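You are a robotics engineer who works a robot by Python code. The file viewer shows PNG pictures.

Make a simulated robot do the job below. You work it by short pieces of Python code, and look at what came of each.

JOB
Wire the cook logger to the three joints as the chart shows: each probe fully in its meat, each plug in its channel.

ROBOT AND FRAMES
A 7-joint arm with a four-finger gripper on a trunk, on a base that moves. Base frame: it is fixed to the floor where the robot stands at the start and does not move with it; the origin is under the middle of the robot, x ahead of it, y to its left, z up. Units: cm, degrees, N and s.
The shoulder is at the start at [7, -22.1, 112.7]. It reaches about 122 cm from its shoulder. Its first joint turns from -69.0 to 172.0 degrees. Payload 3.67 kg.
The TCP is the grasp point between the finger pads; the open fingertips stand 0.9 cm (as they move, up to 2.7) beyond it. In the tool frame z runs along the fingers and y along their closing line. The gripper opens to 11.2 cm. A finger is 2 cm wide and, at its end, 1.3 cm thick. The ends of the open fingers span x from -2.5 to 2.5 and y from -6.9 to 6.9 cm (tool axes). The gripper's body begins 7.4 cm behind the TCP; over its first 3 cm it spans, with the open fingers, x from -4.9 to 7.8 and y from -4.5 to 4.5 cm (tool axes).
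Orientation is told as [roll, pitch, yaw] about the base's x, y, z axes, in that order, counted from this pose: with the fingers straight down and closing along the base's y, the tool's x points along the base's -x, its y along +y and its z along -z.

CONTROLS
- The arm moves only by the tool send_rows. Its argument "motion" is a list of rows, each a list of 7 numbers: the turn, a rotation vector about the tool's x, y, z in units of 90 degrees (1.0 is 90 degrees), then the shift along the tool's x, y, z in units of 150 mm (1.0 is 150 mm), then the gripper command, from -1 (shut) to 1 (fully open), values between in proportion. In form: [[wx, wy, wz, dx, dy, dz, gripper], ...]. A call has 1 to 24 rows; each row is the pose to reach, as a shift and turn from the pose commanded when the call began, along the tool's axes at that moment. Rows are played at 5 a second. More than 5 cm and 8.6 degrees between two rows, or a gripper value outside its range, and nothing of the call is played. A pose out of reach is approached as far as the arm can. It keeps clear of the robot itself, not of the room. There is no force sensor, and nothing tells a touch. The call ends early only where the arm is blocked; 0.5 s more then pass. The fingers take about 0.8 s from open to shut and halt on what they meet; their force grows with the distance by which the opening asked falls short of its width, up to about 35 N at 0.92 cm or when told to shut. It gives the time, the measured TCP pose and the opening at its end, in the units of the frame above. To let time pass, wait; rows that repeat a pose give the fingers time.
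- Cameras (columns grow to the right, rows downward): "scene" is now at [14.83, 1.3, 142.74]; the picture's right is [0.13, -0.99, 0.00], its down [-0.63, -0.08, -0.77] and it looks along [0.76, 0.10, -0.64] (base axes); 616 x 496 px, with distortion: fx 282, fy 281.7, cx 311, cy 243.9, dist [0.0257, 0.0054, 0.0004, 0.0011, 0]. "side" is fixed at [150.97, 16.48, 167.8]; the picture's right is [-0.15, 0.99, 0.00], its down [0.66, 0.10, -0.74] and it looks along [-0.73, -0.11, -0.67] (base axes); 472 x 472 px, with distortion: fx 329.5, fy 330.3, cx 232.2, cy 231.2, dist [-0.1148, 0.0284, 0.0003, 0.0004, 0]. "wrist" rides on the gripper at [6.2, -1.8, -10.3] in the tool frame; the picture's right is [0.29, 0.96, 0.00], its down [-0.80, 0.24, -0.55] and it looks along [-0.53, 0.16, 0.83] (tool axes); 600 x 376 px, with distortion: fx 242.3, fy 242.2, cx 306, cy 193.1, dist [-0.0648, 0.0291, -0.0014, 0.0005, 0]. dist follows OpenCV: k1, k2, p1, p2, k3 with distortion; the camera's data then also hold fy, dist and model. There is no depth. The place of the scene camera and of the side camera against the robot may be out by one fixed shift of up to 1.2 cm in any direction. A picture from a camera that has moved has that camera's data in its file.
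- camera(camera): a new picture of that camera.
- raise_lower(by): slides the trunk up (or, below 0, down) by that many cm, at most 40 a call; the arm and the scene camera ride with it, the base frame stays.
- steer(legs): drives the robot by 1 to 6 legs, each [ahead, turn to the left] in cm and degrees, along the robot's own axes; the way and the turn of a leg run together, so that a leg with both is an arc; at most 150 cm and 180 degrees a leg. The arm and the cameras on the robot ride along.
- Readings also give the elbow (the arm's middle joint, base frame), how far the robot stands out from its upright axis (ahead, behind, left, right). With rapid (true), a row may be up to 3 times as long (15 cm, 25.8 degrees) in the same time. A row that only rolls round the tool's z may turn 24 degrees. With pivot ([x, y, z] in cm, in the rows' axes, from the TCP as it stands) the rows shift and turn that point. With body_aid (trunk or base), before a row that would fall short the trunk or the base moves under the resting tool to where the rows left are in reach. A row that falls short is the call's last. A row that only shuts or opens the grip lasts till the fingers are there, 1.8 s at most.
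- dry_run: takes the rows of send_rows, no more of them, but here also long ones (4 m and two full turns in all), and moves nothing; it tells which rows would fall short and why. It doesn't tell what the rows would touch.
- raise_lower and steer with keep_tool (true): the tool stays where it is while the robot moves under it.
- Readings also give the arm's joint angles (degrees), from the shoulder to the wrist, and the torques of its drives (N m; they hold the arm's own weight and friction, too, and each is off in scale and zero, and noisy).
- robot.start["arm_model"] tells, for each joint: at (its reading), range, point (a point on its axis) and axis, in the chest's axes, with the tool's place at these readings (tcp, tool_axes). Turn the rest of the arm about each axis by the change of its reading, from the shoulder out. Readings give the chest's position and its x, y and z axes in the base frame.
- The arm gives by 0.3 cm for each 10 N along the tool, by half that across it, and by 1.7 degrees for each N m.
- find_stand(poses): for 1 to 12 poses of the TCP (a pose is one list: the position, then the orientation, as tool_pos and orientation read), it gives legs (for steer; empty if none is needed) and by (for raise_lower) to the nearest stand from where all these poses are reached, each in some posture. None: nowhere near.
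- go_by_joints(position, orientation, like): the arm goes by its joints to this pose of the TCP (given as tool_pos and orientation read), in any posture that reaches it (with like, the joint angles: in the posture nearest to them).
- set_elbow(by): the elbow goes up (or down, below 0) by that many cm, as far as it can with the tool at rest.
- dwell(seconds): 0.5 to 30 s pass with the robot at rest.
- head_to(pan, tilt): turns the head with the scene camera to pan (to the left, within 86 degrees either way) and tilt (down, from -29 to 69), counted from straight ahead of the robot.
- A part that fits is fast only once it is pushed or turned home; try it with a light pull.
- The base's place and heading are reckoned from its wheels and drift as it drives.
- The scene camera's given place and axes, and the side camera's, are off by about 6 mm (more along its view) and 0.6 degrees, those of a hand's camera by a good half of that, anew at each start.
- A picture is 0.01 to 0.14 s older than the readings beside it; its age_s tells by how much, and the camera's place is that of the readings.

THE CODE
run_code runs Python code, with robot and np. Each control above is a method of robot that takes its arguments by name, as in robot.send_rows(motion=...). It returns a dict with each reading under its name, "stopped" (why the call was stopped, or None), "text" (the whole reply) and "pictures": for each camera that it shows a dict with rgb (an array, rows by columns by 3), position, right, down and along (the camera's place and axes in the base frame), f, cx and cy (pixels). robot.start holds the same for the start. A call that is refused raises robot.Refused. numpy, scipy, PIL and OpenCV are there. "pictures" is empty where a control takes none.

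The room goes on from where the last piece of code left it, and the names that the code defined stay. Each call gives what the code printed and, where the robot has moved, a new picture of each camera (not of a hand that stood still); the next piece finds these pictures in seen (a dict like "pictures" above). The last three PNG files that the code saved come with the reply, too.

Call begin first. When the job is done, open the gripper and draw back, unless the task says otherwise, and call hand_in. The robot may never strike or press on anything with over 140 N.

Request:
begin()

```text
The code runs in /workdir/runs/start0.
time_s: 0.0
tool_pos: [30.21, 32.07, 111.84]
orientation: [0.1, 0.0, 0.0]
grip_width: 11.21
joint angles: [119.7, -8.3, 98.1, 111.1, 118.7, 82.6, -60.4]
joint torques: [30.37, 13.37, 16.4, -6.67, 0.06, 0.16, -0.16]
elbow: [50.88, -11.25, 138.41]
trunk travel left (down, up): [-57.5, 26.5]
robot x, y, heading: [-0.09, -0.27, -0.1]
stands out: [60.7, 28.0, 39.9, 30.0]
chest position: [0.02, -0.04, 112.77]
chest axes: [[1.0, 0.0, -0.0001], [0.0, 1.0, 0.0], [0.0001, 0.0, 1.0]]
head pan, tilt: [7.6, 39.6]
at 0 s; pictures: scene, wrist, side
```

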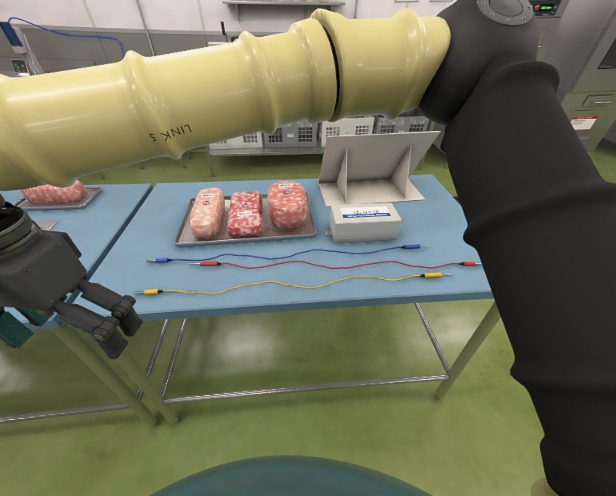

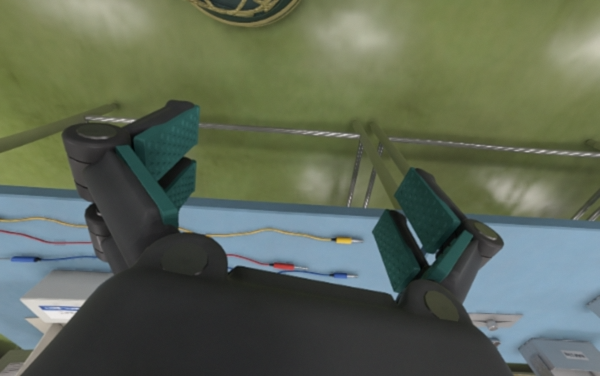

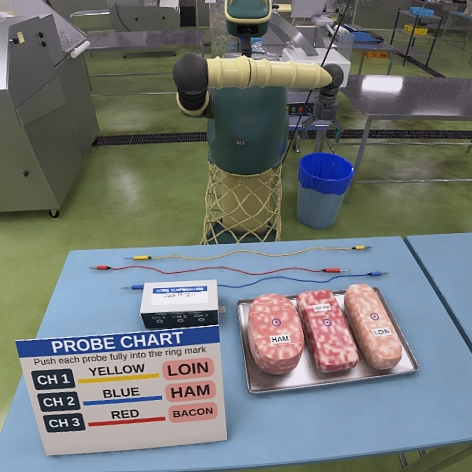

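```python
from PIL import Image
import cv2, json
print(robot.start.keys())
for k,v in robot.start.items():
    if k not in('pictures',): print(k, v)
P=robot.start['pictures']
for k,v in P.items():
    print(k,{a:b for a,b in v.items() if a!='rgb'})
def crop(img,box,s,name):
    x0,y0,x1,y1=box
    im=Image.fromarray(np.asarray(img)[y0:y1,x0:x1]).resize(((x1-x0)*s,(y1-y0)*s),Image.LANCZOS)
    im.save(name)
crop(P['side']['rgb'],(60,225,440,410),4,'a.png')
crop(P['scene']['rgb'],(120,150,500,320),4,'b.png')
```

```text
dict_keys(['stopped', 'text', 'time_s', 'tool_pos', 'orientation', 'grip_width', 'joint angles', 'joint torques', 'elbow', 'trunk travel left (down, up)', 'robot x, y, heading', 'stands out', 'chest position', 'chest axes', 'head pan, tilt', 'pictures', 'arm_model'])
stopped None
text time_s: 0.0
tool_pos: [30.21, 32.07, 111.84]
orientation: [0.1, 0.0, 0.0]
grip_width: 11.21
joint angles: [119.7, -8.3, 98.1, 111.1, 118.7, 82.6, -60.4]
joint torques: [30.37, 13.37, 16.4, -6.67, 0.06, 0.16, -0.16]
elbow: [50.88, -11.25, 138.41]
trunk travel left (down, up): [-57.5, 26.5]
robot x, y, heading: [-0.09, -0.27, -0.1]
stands out: [60.7, 28.0, 39.9, 30.0]
chest position: [0.02, -0.04, 112.77]
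chest axes: [[1.0, 0.0, -0.0001], [0.0, 1.0, 0.0], [0.0001, 0.0, 1.0]]
head pan, tilt: [7.6, 39.6]
time_s 0.0
tool_pos [30.21, 32.07, 111.84]
orientation [0.1, 0.0, 0.0]
grip_width 11.21
joint angles [119.7, -8.3, 98.1, 111.1, 118.7, 82.6, -60.4]
joint torques [30.37, 13.37, 16.4, -6.67, 0.06, 0.16, -0.16]
elbow [50.88, -11.25, 138.41]
trunk travel left (down, up) [-57.5, 26.5]
robot x, y, heading [-0.09, -0.27, -0.1]
stands out [60.7, 28.0, 39.9, 30.0]
chest position [0.02, -0.04, 112.77]
chest axes [[1.0, 0.0, -0.0001], [0.0, 1.0, 0.0], [0.0001, 0.0, 1.0]]
head pan, tilt [7.6, 39.6]
arm_model {'at': [119.7, -8.3, 98.09, 111.1, 118.68, 82.61, -60.37], 'range': [[-66.0, 170.0], [-23.0, 147.0], [-147.0, 147.0], [2.0, 144.0], [-164.0, 164.0], [-115.0, 115.0], [-172.0, 172.0]], 'point': [[6.98, -13.61, 0.01], [6.98, -22.14, 0.01], [20.39, -19.89, 7.66], [50.96, -11.05, 25.7], [46.11, 3.97, 25.47], [30.11, 32.11, 21.27], [30.11, 32.11, 15.77]], 'axis': [[0.0, -1.0, 0.0], [0.4957, 0.0, -0.8685], [0.8594, 0.1444, 0.4905], [-0.4731, -0.1392, 0.87], [-0.4902, 0.862, -0.1287], [-0.8693, -0.4944, -0.0002], [0.0002, 0.0001, -1.0]], 'slides': [False, False, False, False, False, False, False], 'tcp': [30.11, 32.11, -0.88], 'tool_axes': [[-1.0, 0.0, -0.0002], [0.0, 1.0, 0.0001], [0.0002, 0.0001, -1.0]]}
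scene {'position': array([ 14.83,   1.3 , 142.74]), 'right': array([ 0.1316, -0.9913,  0.    ]), 'down': array([-0.6322, -0.0839, -0.7703]), 'along': array([ 0.7636,  0.1014, -0.6377]), 'f': 282.0, 'cx': 311.0, 'cy': 243.9, 'fy': 281.7, 'dist': array([0.0257, 0.0054, 0.0004, 0.0011, 0.    ]), 'model': 'radial', 'age_s': 0.033}
wrist {'position': array([ 23.93,  30.27, 122.06]), 'right': array([-2.877e-01,  9.577e-01, -7.000e-04]), 'down': array([0.7963, 0.2395, 0.5555]), 'along': array([ 0.5322,  0.1593, -0.8315]), 'f': 242.3, 'cx': 306.0, 'cy': 193.1, 'fy': 242.2, 'dist': array([-0.0648,  0.0291, -0.0014,  0.0005,  0.    ]), 'model': 'radial', 'age_s': 0.019}
side {'position': array([150.97,  16.48, 167.8 ]), 'right': array([-0.1528,  0.9883,  0.    ]), 'down': array([ 0.6631,  0.1025, -0.7415]), 'along': array([-0.7328, -0.1133, -0.671 ]), 'f': 329.5, 'cx': 232.2, 'cy': 231.2, 'fy': 330.3, 'dist': array([-0.1148,  0.0284,  0.0003,  0.0004,  0.    ]), 'model': 'radial', 'age_s': 0.043}
at 0 s; pictures: a.png, b.png
```

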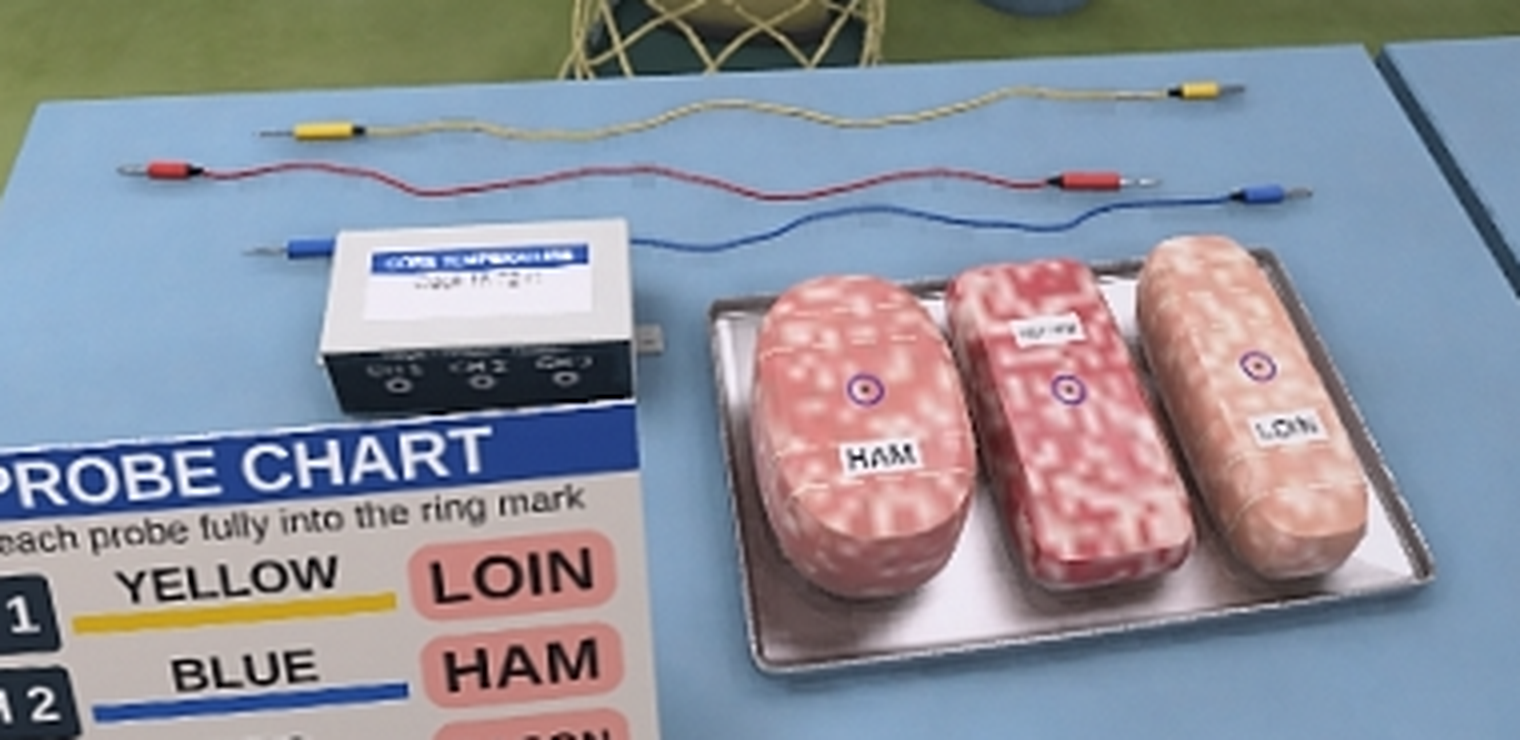

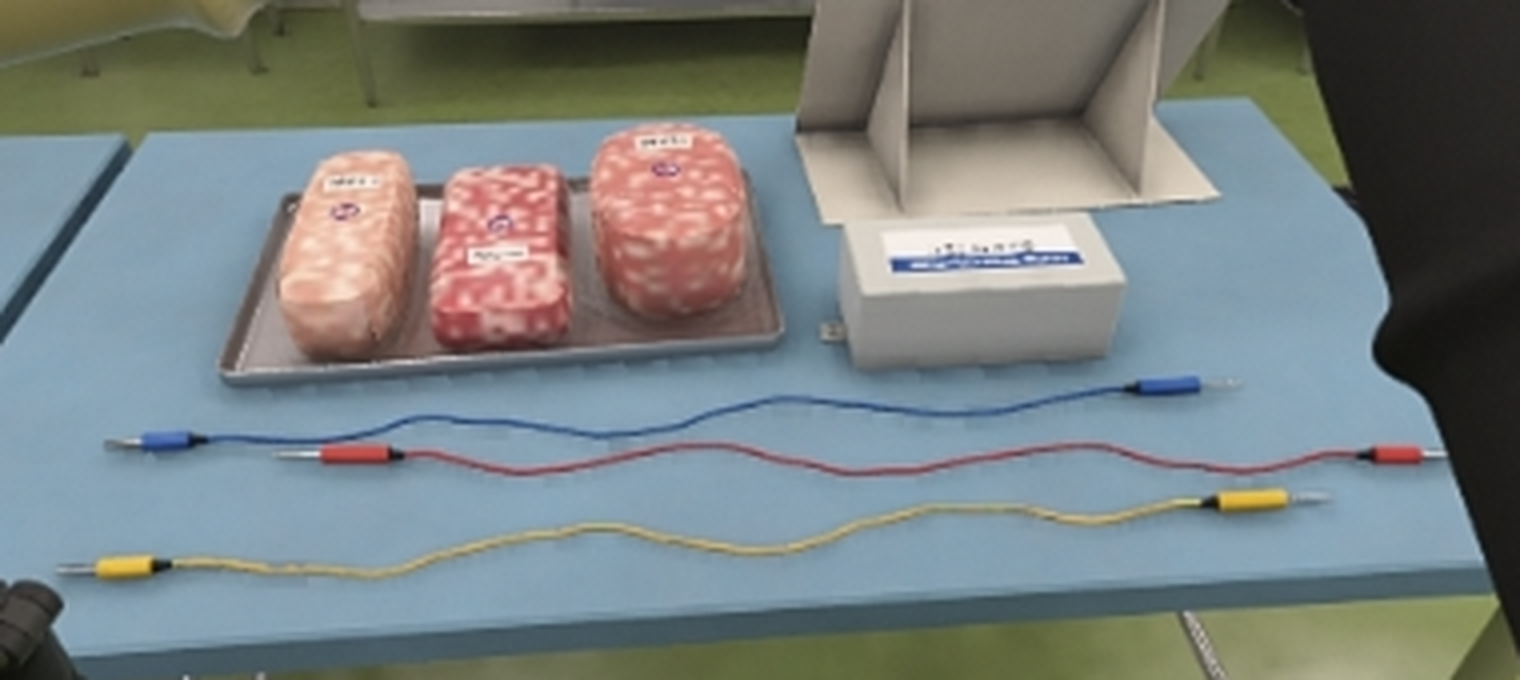

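```python
from scipy.spatial.transform import Rotation as Rot
def ray(c,u,v):
    K=np.array([[c['f'],0,c['cx']],[0,c.get('fy',c['f']),c['cy']],[0,0,1.]])
    p=cv2.undistortPointsIter(np.array([[[u,v]]],float),K,np.array(c['dist'],float),None,None,(cv2.TERM_CRITERIA_COUNT|cv2.TERM_CRITERIA_EPS,100,1e-10))[0,0]
    d=p[0]*np.array(c['right'])+p[1]*np.array(c['down'])+np.array(c['along'])
    return np.array(c['position'],float),d/np.linalg.norm(d)
def onz(c,u,v,z):
    o,d=ray(c,u,v); return o+d*(z-o[2])/d[2]
def proj(c,p):
    p=np.atleast_2d(np.array(p,float))-np.array(c['position'])
    x=p@np.array(c['right']);y=p@np.array(c['down']);z=p@np.array(c['along'])
    x=x/z;y=y/z;r2=x*x+y*y;k1,k2,p1,p2,k3=c['dist']
    f=1+k1*r2+k2*r2*r2+k3*r2**3
    xd=x*f+2*p1*x*y+p2*(r2+2*x*x); yd=y*f+p1*(r2+2*y*y)+2*p2*x*y
    return np.squeeze(np.stack([c['f']*xd+c['cx'],c.get('fy',c['f'])*yd+c['cy']],1))
def tri(obs):
    A=np.zeros((3,3));b=np.zeros(3);R=[]
    for c,u,v in obs:
        o,d=ray(c,u,v);M=np.eye(3)-np.outer(d,d);A+=M;b+=M@o;R.append((o,M))
    p=np.linalg.solve(A,b)
    return p,[round(float(np.linalg.norm(M@(p-o))),2) for o,M in R]
np.set_printoptions(precision=2,suppress=True,linewidth=160)
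S=P['side'];C=P['scene']
def sa(x,y): return (S,60+(x+.5)/4-.5,225+(y+.5)/4-.5)
def sb(x,y): return (C,120+(x+.5)/4-.5,150+(y+.5)/4-.5)
F={'ham ring':((865,389),(665,168)),'bacon ring':((1068,389),(499,223)),'loin ring':((1258,366),(344,211)),
'yel left':((1200,91),(125,567)),'yel right':((324,131),(1253,499)),'red left':((1090,181),(355,454)),'red right':((168,170),(1397,455)),
'blue left':((1263,193),(166,441)),'blue right':((312,247),(1168,386)),
'log top near-left':((626,220),(862,287)),'log top near-right':((338,231),(1126,277)),'log top far-left':((632,339),(845,222)),'log top far-right':((320,352),(1088,212)),
'tray near-left':((1270,250),(220,375)),'tray near-right':((712,301),(783,333)),'tab':((648,340),(832,331))}
for k,(a,b) in F.items(): print(k,*tri([sa(*a),sb(*b)]))
```

```text
ham ring [102.19  21.22  92.95] [0.7, 0.7]
bacon ring [97.44 35.53 88.86] [0.75, 0.75]
loin ring [94.88 48.54 90.51] [0.67, 0.67]
yel left [59.91 50.55 83.41] [0.6, 0.6]
yel right [ 77.4  -27.05  83.14] [0.72, 0.72]
red left [72.56 39.67 83.37] [0.71, 0.71]
red right [ 84.05 -38.98  82.98] [0.84, 0.84]
blue left [71.9  54.44 83.51] [0.62, 0.62]
blue right [ 89.99 -23.1   83.14] [1.05, 1.05]
log top near-left [89.13  2.73 90.99] [0.68, 0.68]
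log top near-right [ 93.74 -18.31  90.89] [0.74, 0.74]
log top far-left [99.23  4.96 90.63] [0.58, 0.58]
log top far-right [103.96 -16.13  90.61] [0.65, 0.65]
tray near-left [78.96 53.63 84.38] [0.59, 0.59]
tray near-right [90.7   9.36 84.47] [0.51, 0.51]
tab [93.84  5.14 82.78] [0.76, 0.76]
at 0 s; pictures: none, as the robot has not moved
```

```python
crop(P['scene']['rgb'],(290,110,470,260),7,'a.png')
crop(P['side']['rgb'],(0,260,250,472),5,'b.png')
for k,p in {'stand base nl':(822,222),'stand base nr':(1220,196),'stand base fl':(797,135),'stand fr':(1155,115),'table far l':(148,133),'table far r':(1250,98),'table near a':(80,660),'table near b':(1480,566),'log bottom nl':(855,367),'log bottom nr':(1108,357)}.items():
    c,u,v=sb(*p);print(k,onz(c,u,v,82.5))
print('chart top',tri([(C,327.5,137),(S,218.5,325)]),tri([(C,439.5,131),(S,16,340)]))
for k,p in {'table nl':(1362,45),'table nr':(40,103),'log far r':(342,411),'log far l':(634,397)}.items():
    c,u,v=sa(*p);print(k,onz(c,u,v,82.5))
for p in [(165,398),(447,377),(150,423),(172,420),(437,398)]:
    print(p,onz(C,*p,0),onz(C,*p,15))
```

```text
stand base nl [111.94   8.48  82.5 ]
stand base nr [122.23 -31.73  82.5 ]
stand base fl [129.98  13.01  82.5 ]
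stand fr [140.08 -27.49  82.5 ]
table far l [120.5   85.29  82.5 ]
table far r [145.9  -39.08  82.5 ]
table near a [53.16 50.5  82.5 ]
table near b [ 73.2  -40.57  82.5 ]
log bottom nl [89.29  3.55 82.5 ]
log bottom nr [ 93.48 -17.73  82.5 ]
chart top (array([114.93,   8.42, 108.46]), [0.36, 0.36]) (array([126.13, -31.49, 108.69]), [0.59, 0.59])
table nl [50.45 67.38 82.5 ]
table nr [ 77.55 -56.17  82.5 ]
log far r [103.55 -16.93  82.5 ]
log far l [98.83  4.19 82.5 ]
(165, 398) [63.08 77.56  0.  ] [58.01 69.55 15.  ]
(447, 377) [ 90.98 -57.25   0.  ] [ 82.97 -51.09  15.  ]
(150, 423) [52.63 78.54  0.  ] [48.65 70.42 15.  ]
(172, 420) [54.84 69.51  0.  ] [50.63 62.34 15.  ]
(437, 398) [ 80.04 -50.18   0.  ] [ 73.18 -44.77  15.  ]
at 0 s; pictures: a.png, b.png
```

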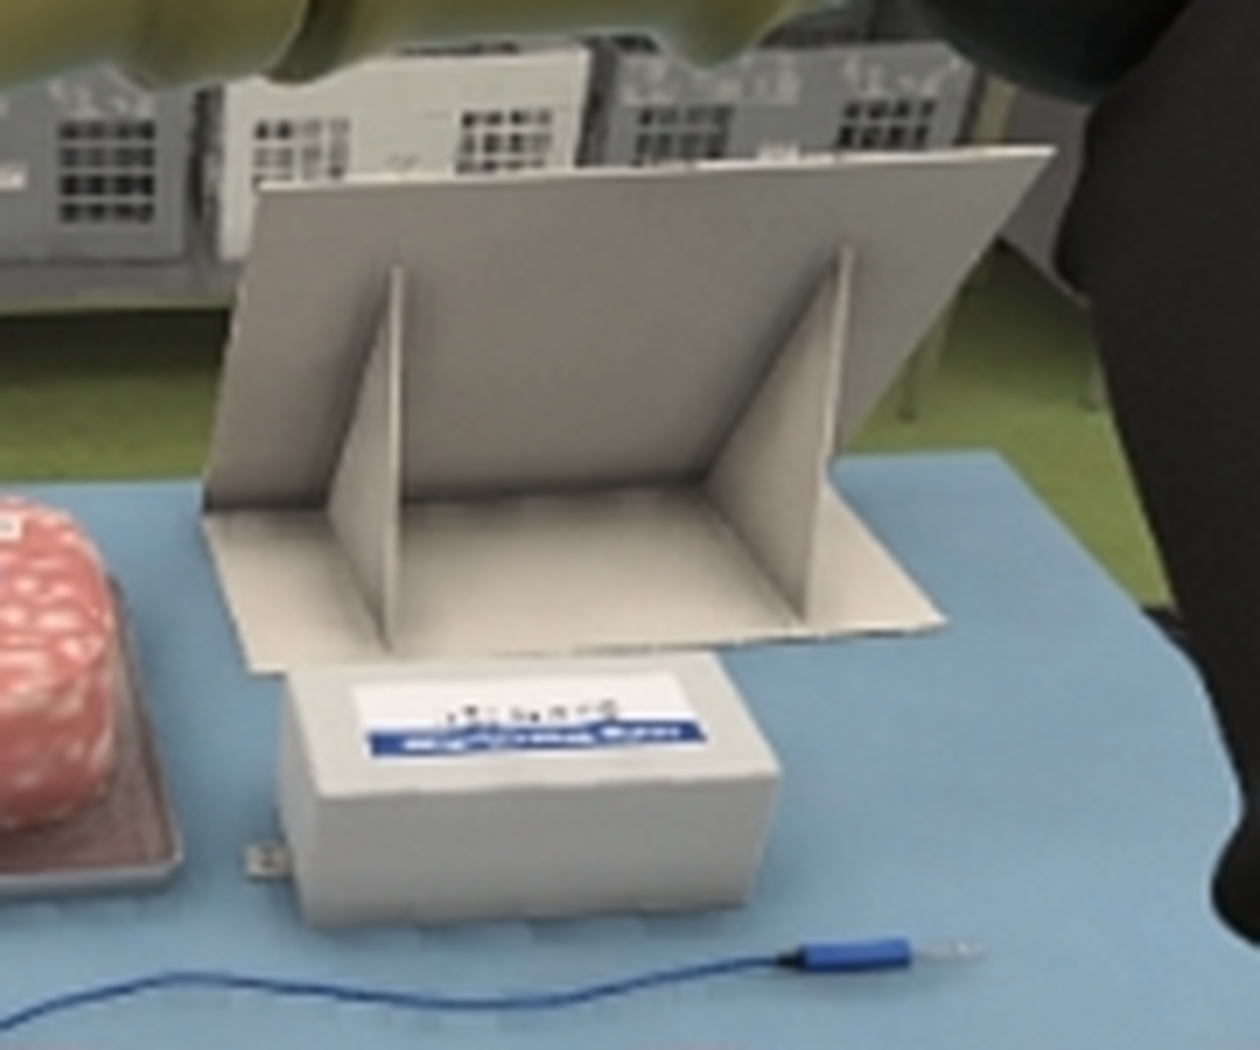

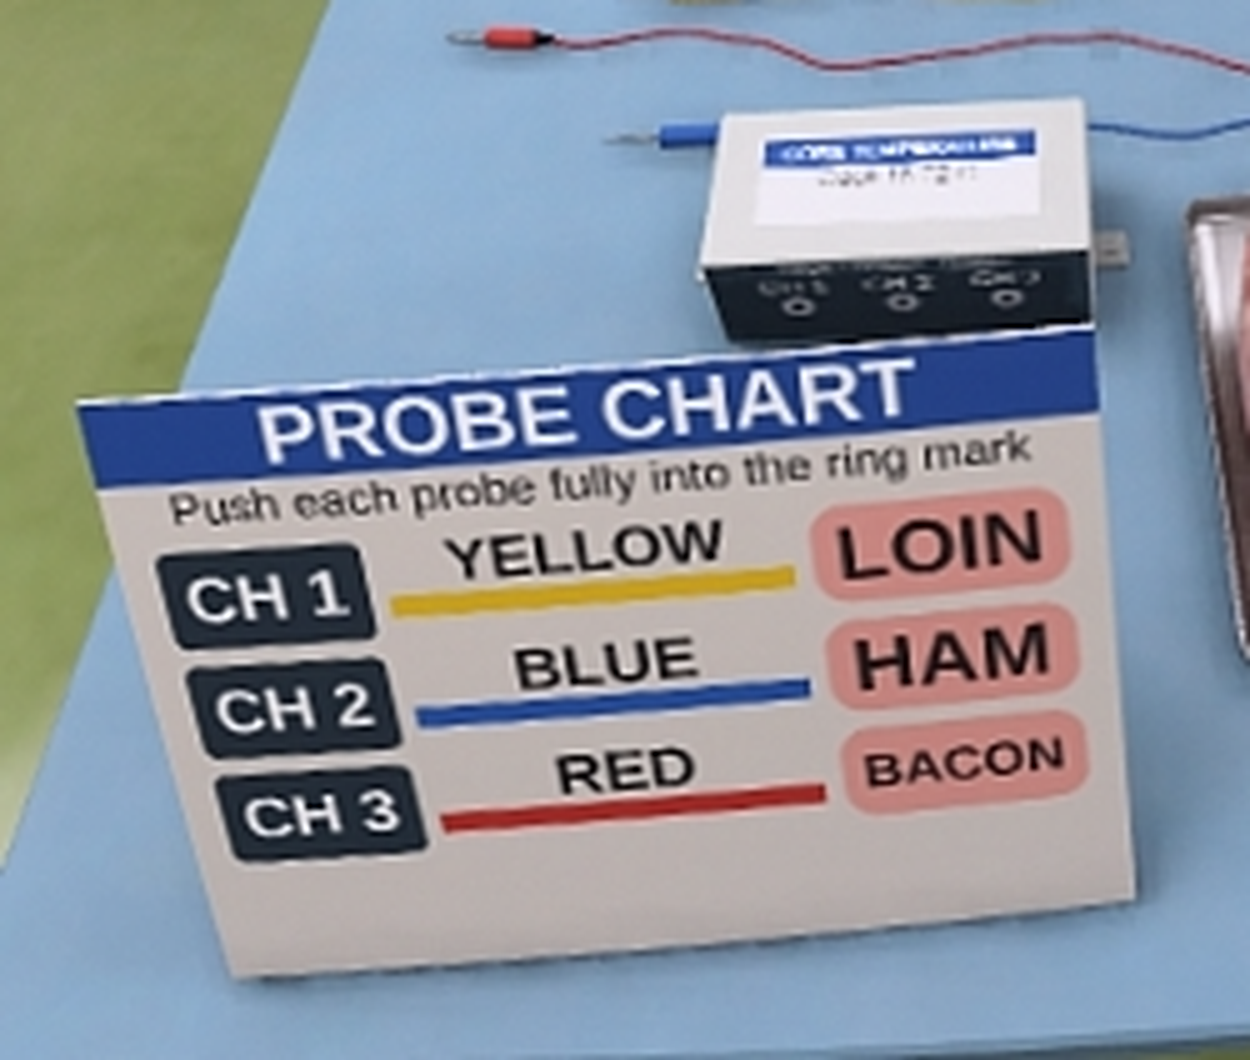

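```python
r=robot.steer(legs=[[0,34],[21.5,0],[0,-21.6]])
print(r['text'])
```

```text
time_s: 4.7
tool_pos: [40.34, 50.05, 111.84]
orientation: [0.0, -0.1, 12.3]
grip_width: 11.21
joint angles: [119.7, -8.3, 98.1, 111.1, 118.7, 82.6, -60.4]
joint torques: [30.54, 13.39, 16.04, -6.53, -0.06, 0.13, -0.13]
elbow: [70.02, 12.43, 138.69]
trunk travel left (down, up): [-57.5, 26.5]
robot x, y, heading: [18.09, 12.38, 12.2]
stands out: [60.8, 28.0, 39.9, 30.0]
chest position: [17.9, 12.29, 112.57]
chest axes: [[0.9769, 0.2136, -0.0002], [-0.2136, 0.9769, 0.0004], [0.0002, -0.0004, 1.0]]
head pan, tilt: [7.6, 39.6]
at 5 s; pictures: scene, wrist, side
```

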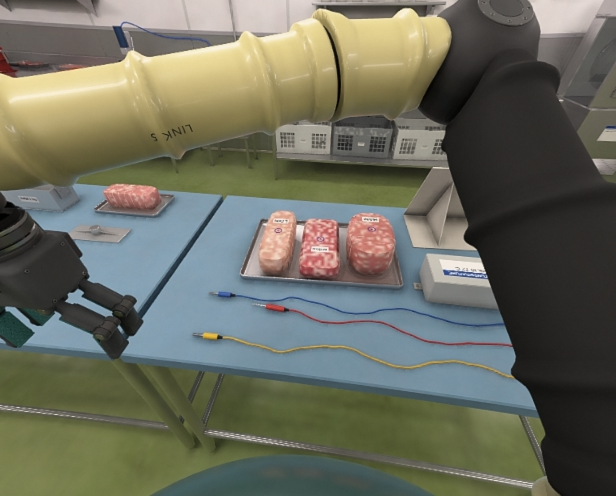

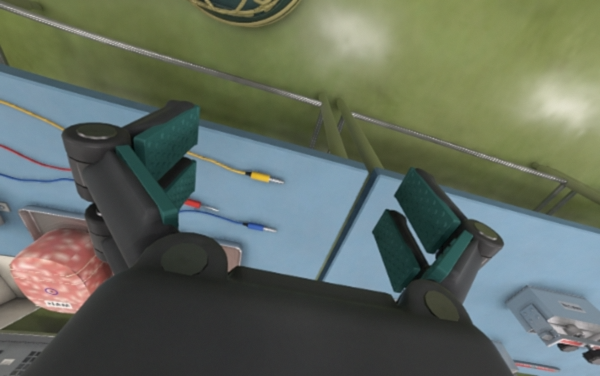

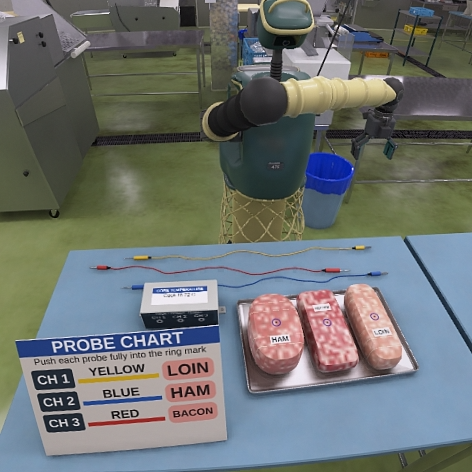

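```python
R0=np.diag([-1.,1,-1])
TH=12.4
RT=Rot.from_euler('z',TH,degrees=True).as_matrix()
def T(u,v,z): return RT@np.array([u,v,z],float)
def toT(p): return np.array(p,float)@RT
def Rof(o): return Rot.from_euler('xyz',o,degrees=True).as_matrix()@R0
def oof(R): return Rot.from_matrix(R@R0).as_euler('xyz',degrees=True)
def RR(yaw=0,pitch=0,roll=0): return Rof([roll,pitch,yaw+TH])
st={'p':np.array(r['tool_pos']),'R':Rof(r['orientation']),'g':1.0,'r':r}
def sync(r):
    st['p']=np.array(r['tool_pos']);st['R']=Rof(r['orientation']);st['r']=r
def rows_to(path,step=4.0,ang=7.5,p0=None,R0_=None,g0=None):
    # path: list of (p,R,g) -> list of absolute poses
    p=st['p'] if p0 is None else p0;R=st['R'] if R0_ is None else R0_;g=st['g'];out=[]
    for q,Q,h in path:
        q=p if q is None else np.array(q,float);Q=R if Q is None else Q;h=g if h is None else h
        rv=Rot.from_matrix(R.T@Q).as_rotvec()
        n=max(1,int(np.ceil(max(np.linalg.norm(q-p)/step,np.degrees(np.linalg.norm(rv))/ang)-1e-9)))
        for i in range(1,n+1):
            out.append((p+(q-p)*i/n,R@Rot.from_rotvec(rv*i/n).as_matrix(),h))
        p,R,g=q,Q,h
    return out
def rel(poses):
    return [list(np.degrees(Rot.from_matrix(st['R'].T@Q).as_rotvec())/90)+list(st['R'].T@(q-st['p'])/15)+[float(h)] for q,Q,h in poses]
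def show(r):
    R=Rof(r['orientation'])
    print('t',r['time_s'],'T',toT(r['tool_pos']),'ori',np.array(r['orientation'])-[0,0,TH],'err',toT(np.array(r['tool_pos'])-st['p']),'aerr',np.degrees(Rot.from_matrix(R@st['R'].T).as_rotvec())@RT,'w',r['grip_width'],'stop',r['stopped'],'\n  q',r['joint angles'],'elb',toT(r['elbow']))
def run(path,step=4.0,ang=7.5,quiet=False,**kw):
    poses=rows_to(path,step,ang)
    for i in range(0,len(poses),24):
        ch=poses[i:i+24]
        r=robot.send_rows(motion=[[float(x) for x in row] for row in rel(ch)],**kw)
        st['r']=r
        if r['stopped']:
            print('STOPPED',r['text']);st['g']=ch[-1][2];sync(r);raise RuntimeError('stopped')
        st['p'],st['R'],st['g']=ch[-1]
    if not quiet: show(r)
    return r
def mv(p=None,R=None,g=None,**kw): return run([(p,R,g)],**kw)
def dry(path):
    p,R=st['p'],st['R'];ps=[]
    for q,Q,h in path:
        p=p if q is None else np.array(q,float);R=R if Q is None else Q;ps.append((p,R,st['g']))
    return robot.dry_run(motion=[[float(x) for x in row] for row in rel(ps)])['text']
def gw(w): return float(np.clip(2*w/11.2-1,-1,1))
shots=[]
def shot(cam='wrist'):
    r=robot.camera(camera=cam);c=dict(r['pictures'][cam]);c['tp']=np.array(r.get('tool_pos',st['r']['tool_pos']));c['tR']=Rof(r.get('orientation',st['r']['orientation']));c['cam']=cam
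    shots.append(c);c['id']=len(shots)-1;return c
def save(c,name,s=2,box=None):
    h,w=c['rgb'].shape[:2]
    crop(c['rgb'],box or (0,0,w,h),s,name)
print(toT(st['p']))
print(dry([(T(70,30,105),RR(0),None),(T(75,-45,105),None,None),(T(104,-26,105),None,None)]))
print(dry([(T(70,30,105),RR(90),None),(T(75,-45,105),None,None),(T(104,-26,105),RR(179),None),(T(104,-26,87),None,None)]))
print(dry([(T(70,30,105),RR(-90),None),(T(75,-45,105),None,None),(T(104,-26,105),RR(-179),None),(T(104,-26,87),None,None)]))
print(robot.find_stand(poses=[list(T(104,-26,87))+[0,0,180+TH],list(T(69,36,84))+[0,0,90+TH]]))
```

```text
[ 50.15  40.22 111.84]
every row is in reach
would fall short: row 2, 3, 4 (row 2: joint 6, 7 at its end (1 is at the shoulder); short by 50.4 cm and 1.0 degrees; another posture of the arm reaches the last pose; with body_aid the robot looks for a place from which the rows are in reach)
every row is in reach
{'stopped': None, 'text': 'legs: []\nby: 0.0', 'legs': [], 'by': 0.0, 'pictures': {}}
at 5 s; pictures: scene, wrist, side
```

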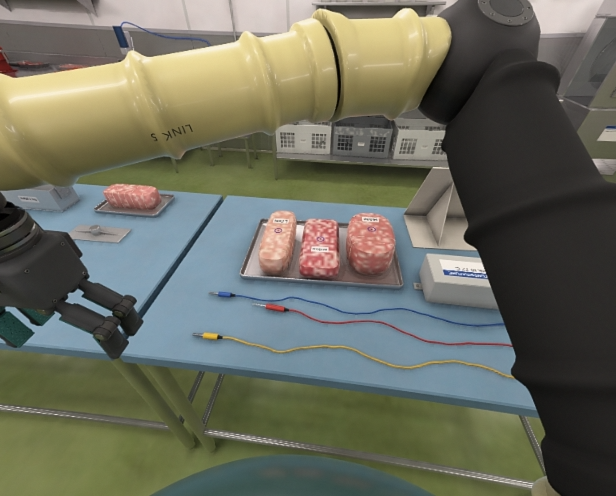

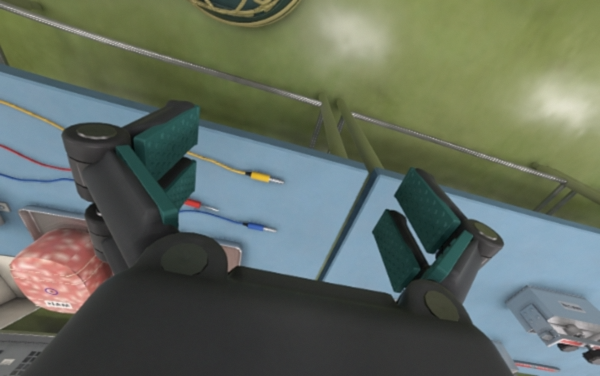

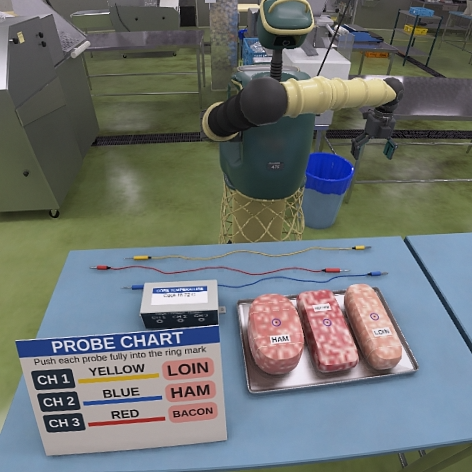

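```python
mv(T(72,33,105),RR(0));c=shot();
mv(T(75,33,94),RR(0));c=shot();save(c,'a.png')
mv(T(73,30,94),RR(-45));c=shot();save(c,'b.png')
mv(T(76,33,94),RR(-90));c=shot();save(c,'c.png')
print({k:v for k,v in c.items() if k!='rgb'})
```

```text
t 6.5 T [ 71.96  33.06 104.89] ori [0.2 0.3 0.1] err [-0.04  0.06 -0.11] aerr [0.2 0.3 0.1] w 11.21 stop None 
  q [110.3, 4.9, 87.6, 105.3, 109.6, 84.1, -81.1] elb [ 75.78 -14.92 130.75]
t 7.5 T [74.92 33.11 94.12] ori [0.1 0.2 0.1] err [-0.08  0.11  0.12] aerr [0.1 0.2 0.1] w 11.21 stop None 
  q [104.3, 4.1, 80.5, 104.3, 102.1, 78.5, -82.2] elb [ 77.94 -14.11 124.72]
t 9.1 T [73.01 30.25 94.04] ori [ -0.1   0.3 -45.1] err [0.01 0.25 0.04] aerr [ 0.14  0.28 -0.1 ] w 11.21 stop None 
  q [107.4, 6.6, 77.8, 109.4, 103.7, 74.9, -35.6] elb [ 77.2  -16.56 127.59]
t 10.7 T [76.14 33.07 93.93] ori [ -0.2   0.  -90.2] err [ 0.14  0.07 -0.07] aerr [ 0.   0.2 -0.2] w 11.21 stop None 
  q [110.2, 2.9, 74.3, 103.0, 107.5, 72.0, 4.7] elb [ 76.39 -13.05 129.88]
{'position': array([ 64.2 ,  54.23, 104.3 ]), 'right': array([ 0.88,  0.48, -0.  ]), 'down': array([ 0.4 , -0.73,  0.55]), 'along': array([ 0.27, -0.48, -0.83]), 'f': 242.3, 'cx': 306.0, 'cy': 193.1, 'fy': 242.2, 'dist': array([-0.06,  0.03, -0.  ,  0.  ,  0.  ]), 'model': 'radial', 'age_s': 0.03, 'tp': array([67.26, 48.65, 93.93]), 'tR': array([[-0.21,  0.98, -0.  ],
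       [ 0.98,  0.21, -0.  ],
       [-0.  , -0.  , -1.  ]]), 'cam': 'wrist', 'id': 3}
at 11 s; pictures: scene, wrist, side, a.png, b.png, c.png
```

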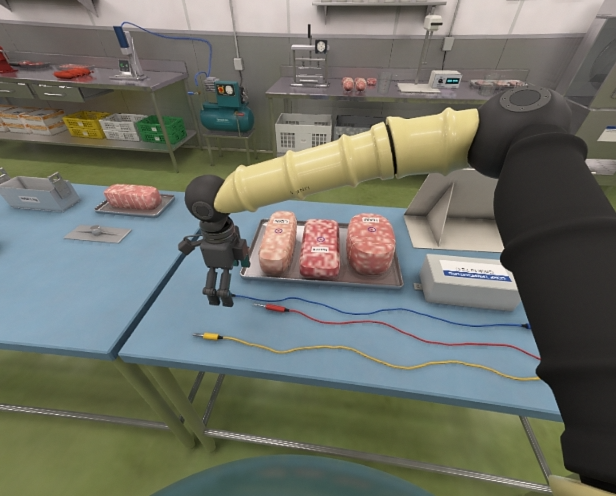

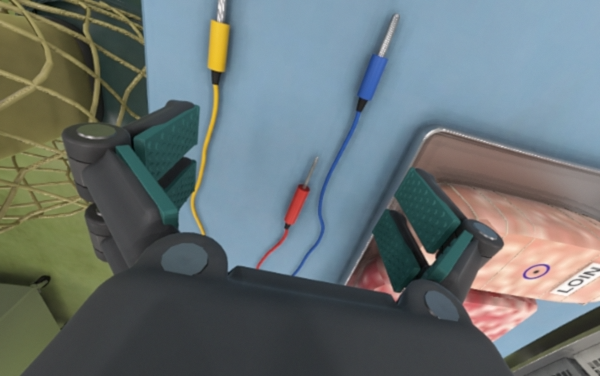

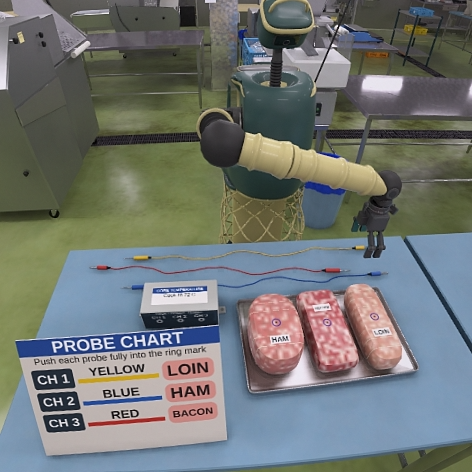

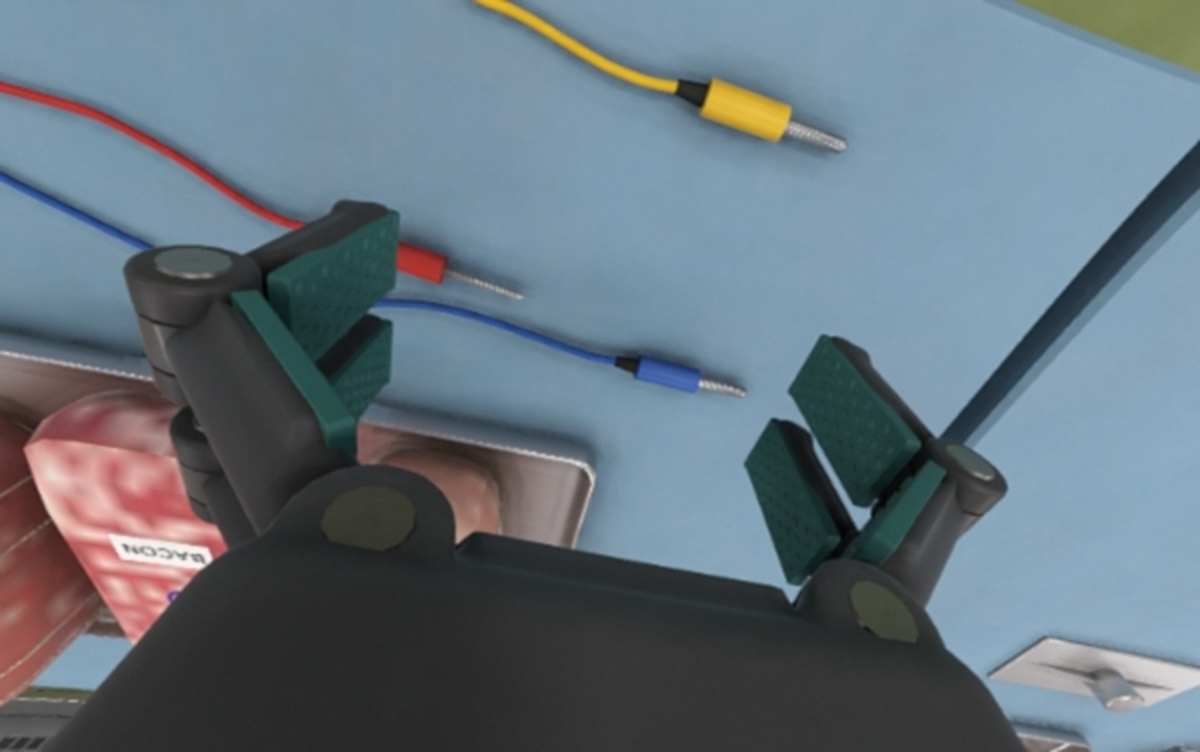

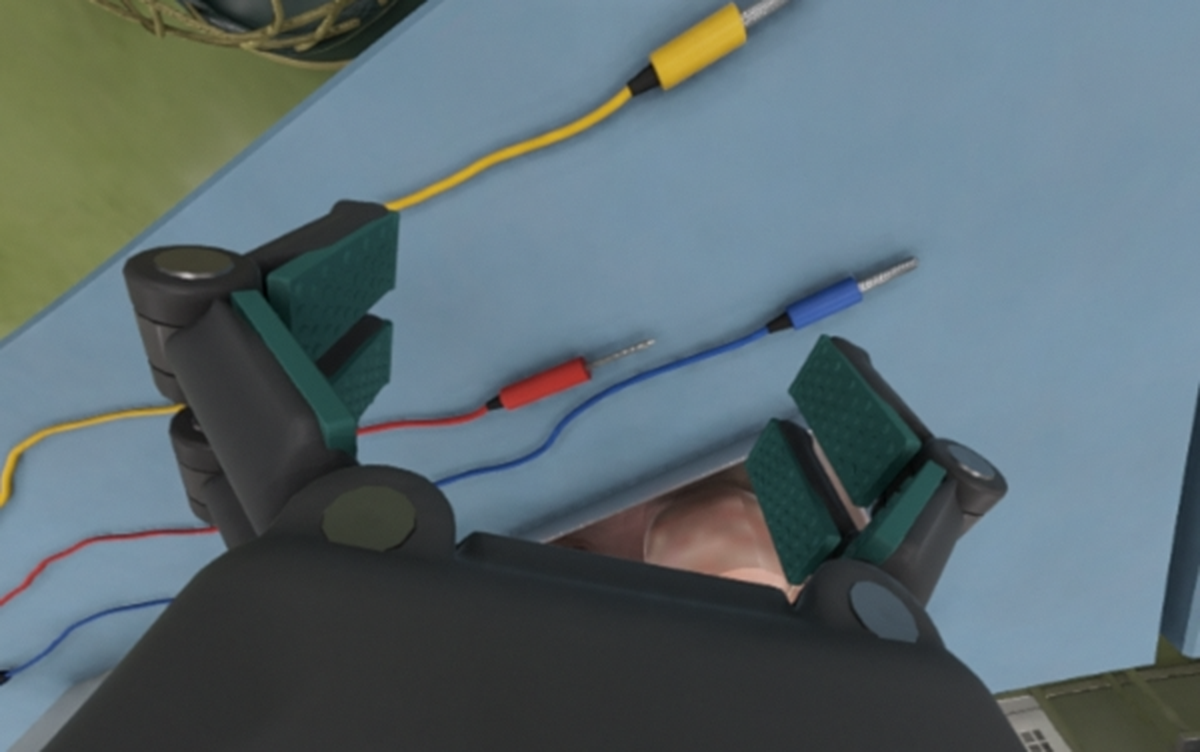

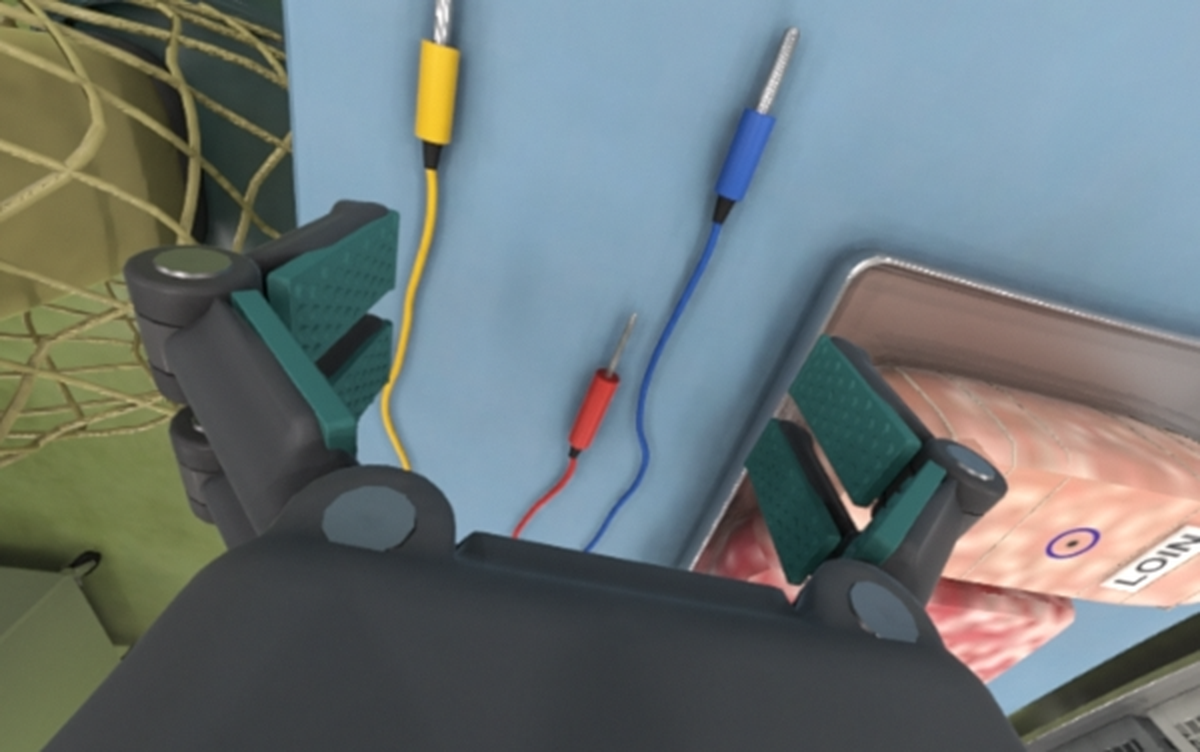

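```python
mv(T(80,28,106),RR(-90));
mv(T(102,24,104),RR(-90));c=shot();save(c,'a.png')
mv(T(102,8,104),RR(-90));c=shot();
mv(T(102,6,104),RR(-135));c=shot();
mv(T(102,10,104),RR(-180));c=shot();save(c,'b.png')
mv(T(102,22,102),RR(-180));c=shot();
mv(T(102,18,104),RR(-90));
mv(T(102,18,104),RR(-45));c=shot();
mv(T(104,12,104),RR(0));c=shot();save(c,'c.png')
```

```text
t 11.9 T [ 80.17  28.04 105.89] ori [ -0.1   0.2 -90.1] err [ 0.17  0.04 -0.11] aerr [ 0.2  0.1 -0.1] w 11.21 stop None 
  q [115.5, 9.8, 79.8, 100.7, 114.2, 80.4, -3.4] elb [ 73.98 -19.38 134.8 ]
t 13.6 T [102.06  23.71 103.89] ori [ -0.4   0.  -90.1] err [ 0.06 -0.29 -0.11] aerr [ 0.   0.4 -0.1] w 11.21 stop None 
  q [108.8, 7.1, 76.1, 72.2, 111.7, 85.4, -28.1] elb [ 76.67 -17.   128.93]
t 14.9 T [102.22   7.96 103.8 ] ori [ -0.1   0.2 -89.9] err [ 0.22 -0.04 -0.2 ] aerr [0.2 0.1 0.1] w 11.21 stop None 
  q [110.5, 22.6, 74.1, 84.0, 109.8, 84.5, -32.2] elb [ 73.32 -30.78 129.21]
t 16.6 T [102.21   6.03 103.68] ori [   0.     0.1 -134.9] err [ 0.21  0.03 -0.32] aerr [ 0.07 -0.07  0.1 ] w 11.21 stop None 
  q [113.8, 23.3, 69.4, 84.7, 112.9, 82.1, 10.7] elb [ 72.39 -31.37 131.11]
t 18.2 T [102.09  10.03 103.79] ori [   0.    -0.3 -179.9] err [ 0.09  0.03 -0.21] aerr [-0.   0.3  0.1] w 11.21 stop None 
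  q [116.1, 18.6, 65.4, 82.6, 117.3, 79.1, 55.8] elb [ 73.02 -27.62 133.54]
t 19.5 T [102.12  21.84 101.82] ori [   0.1   -0.3 -179.8] err [ 0.12 -0.16 -0.18] aerr [-0.1  0.3  0.2] w 11.21 stop None 
  q [113.3, 7.2, 66.7, 74.5, 118.5, 78.6, 59.2] elb [ 75.41 -17.16 131.77]
t 22.3 T [102.04  18.14 103.84] ori [ -0.1   0.1 -89.9] err [ 0.04  0.14 -0.16] aerr [0.1 0.1 0.1] w 11.21 stop None 
  q [109.0, 13.0, 76.2, 77.3, 110.3, 85.3, -29.0] elb [ 75.93 -22.24 128.58]
t 23.8 T [102.18  18.01 103.91] ori [  0.    0.3 -44.8] err [ 0.18  0.01 -0.09] aerr [0.21 0.21 0.2 ] w 11.21 stop None 
  q [106.6, 13.5, 79.9, 77.1, 107.3, 87.7, -73.3] elb [ 76.32 -22.65 126.76]
t 25.4 T [104.    12.05 103.86] ori [-0.1  0.2  0.2] err [ 0.    0.05 -0.14] aerr [-0.1  0.2  0.2] w 11.21 stop None 
  q [104.7, 18.3, 82.4, 77.8, 104.4, 90.4, -121.7] elb [ 75.63 -26.96 125.25]
at 25 s; pictures: scene, wrist, side, a.png, b.png, c.png
```

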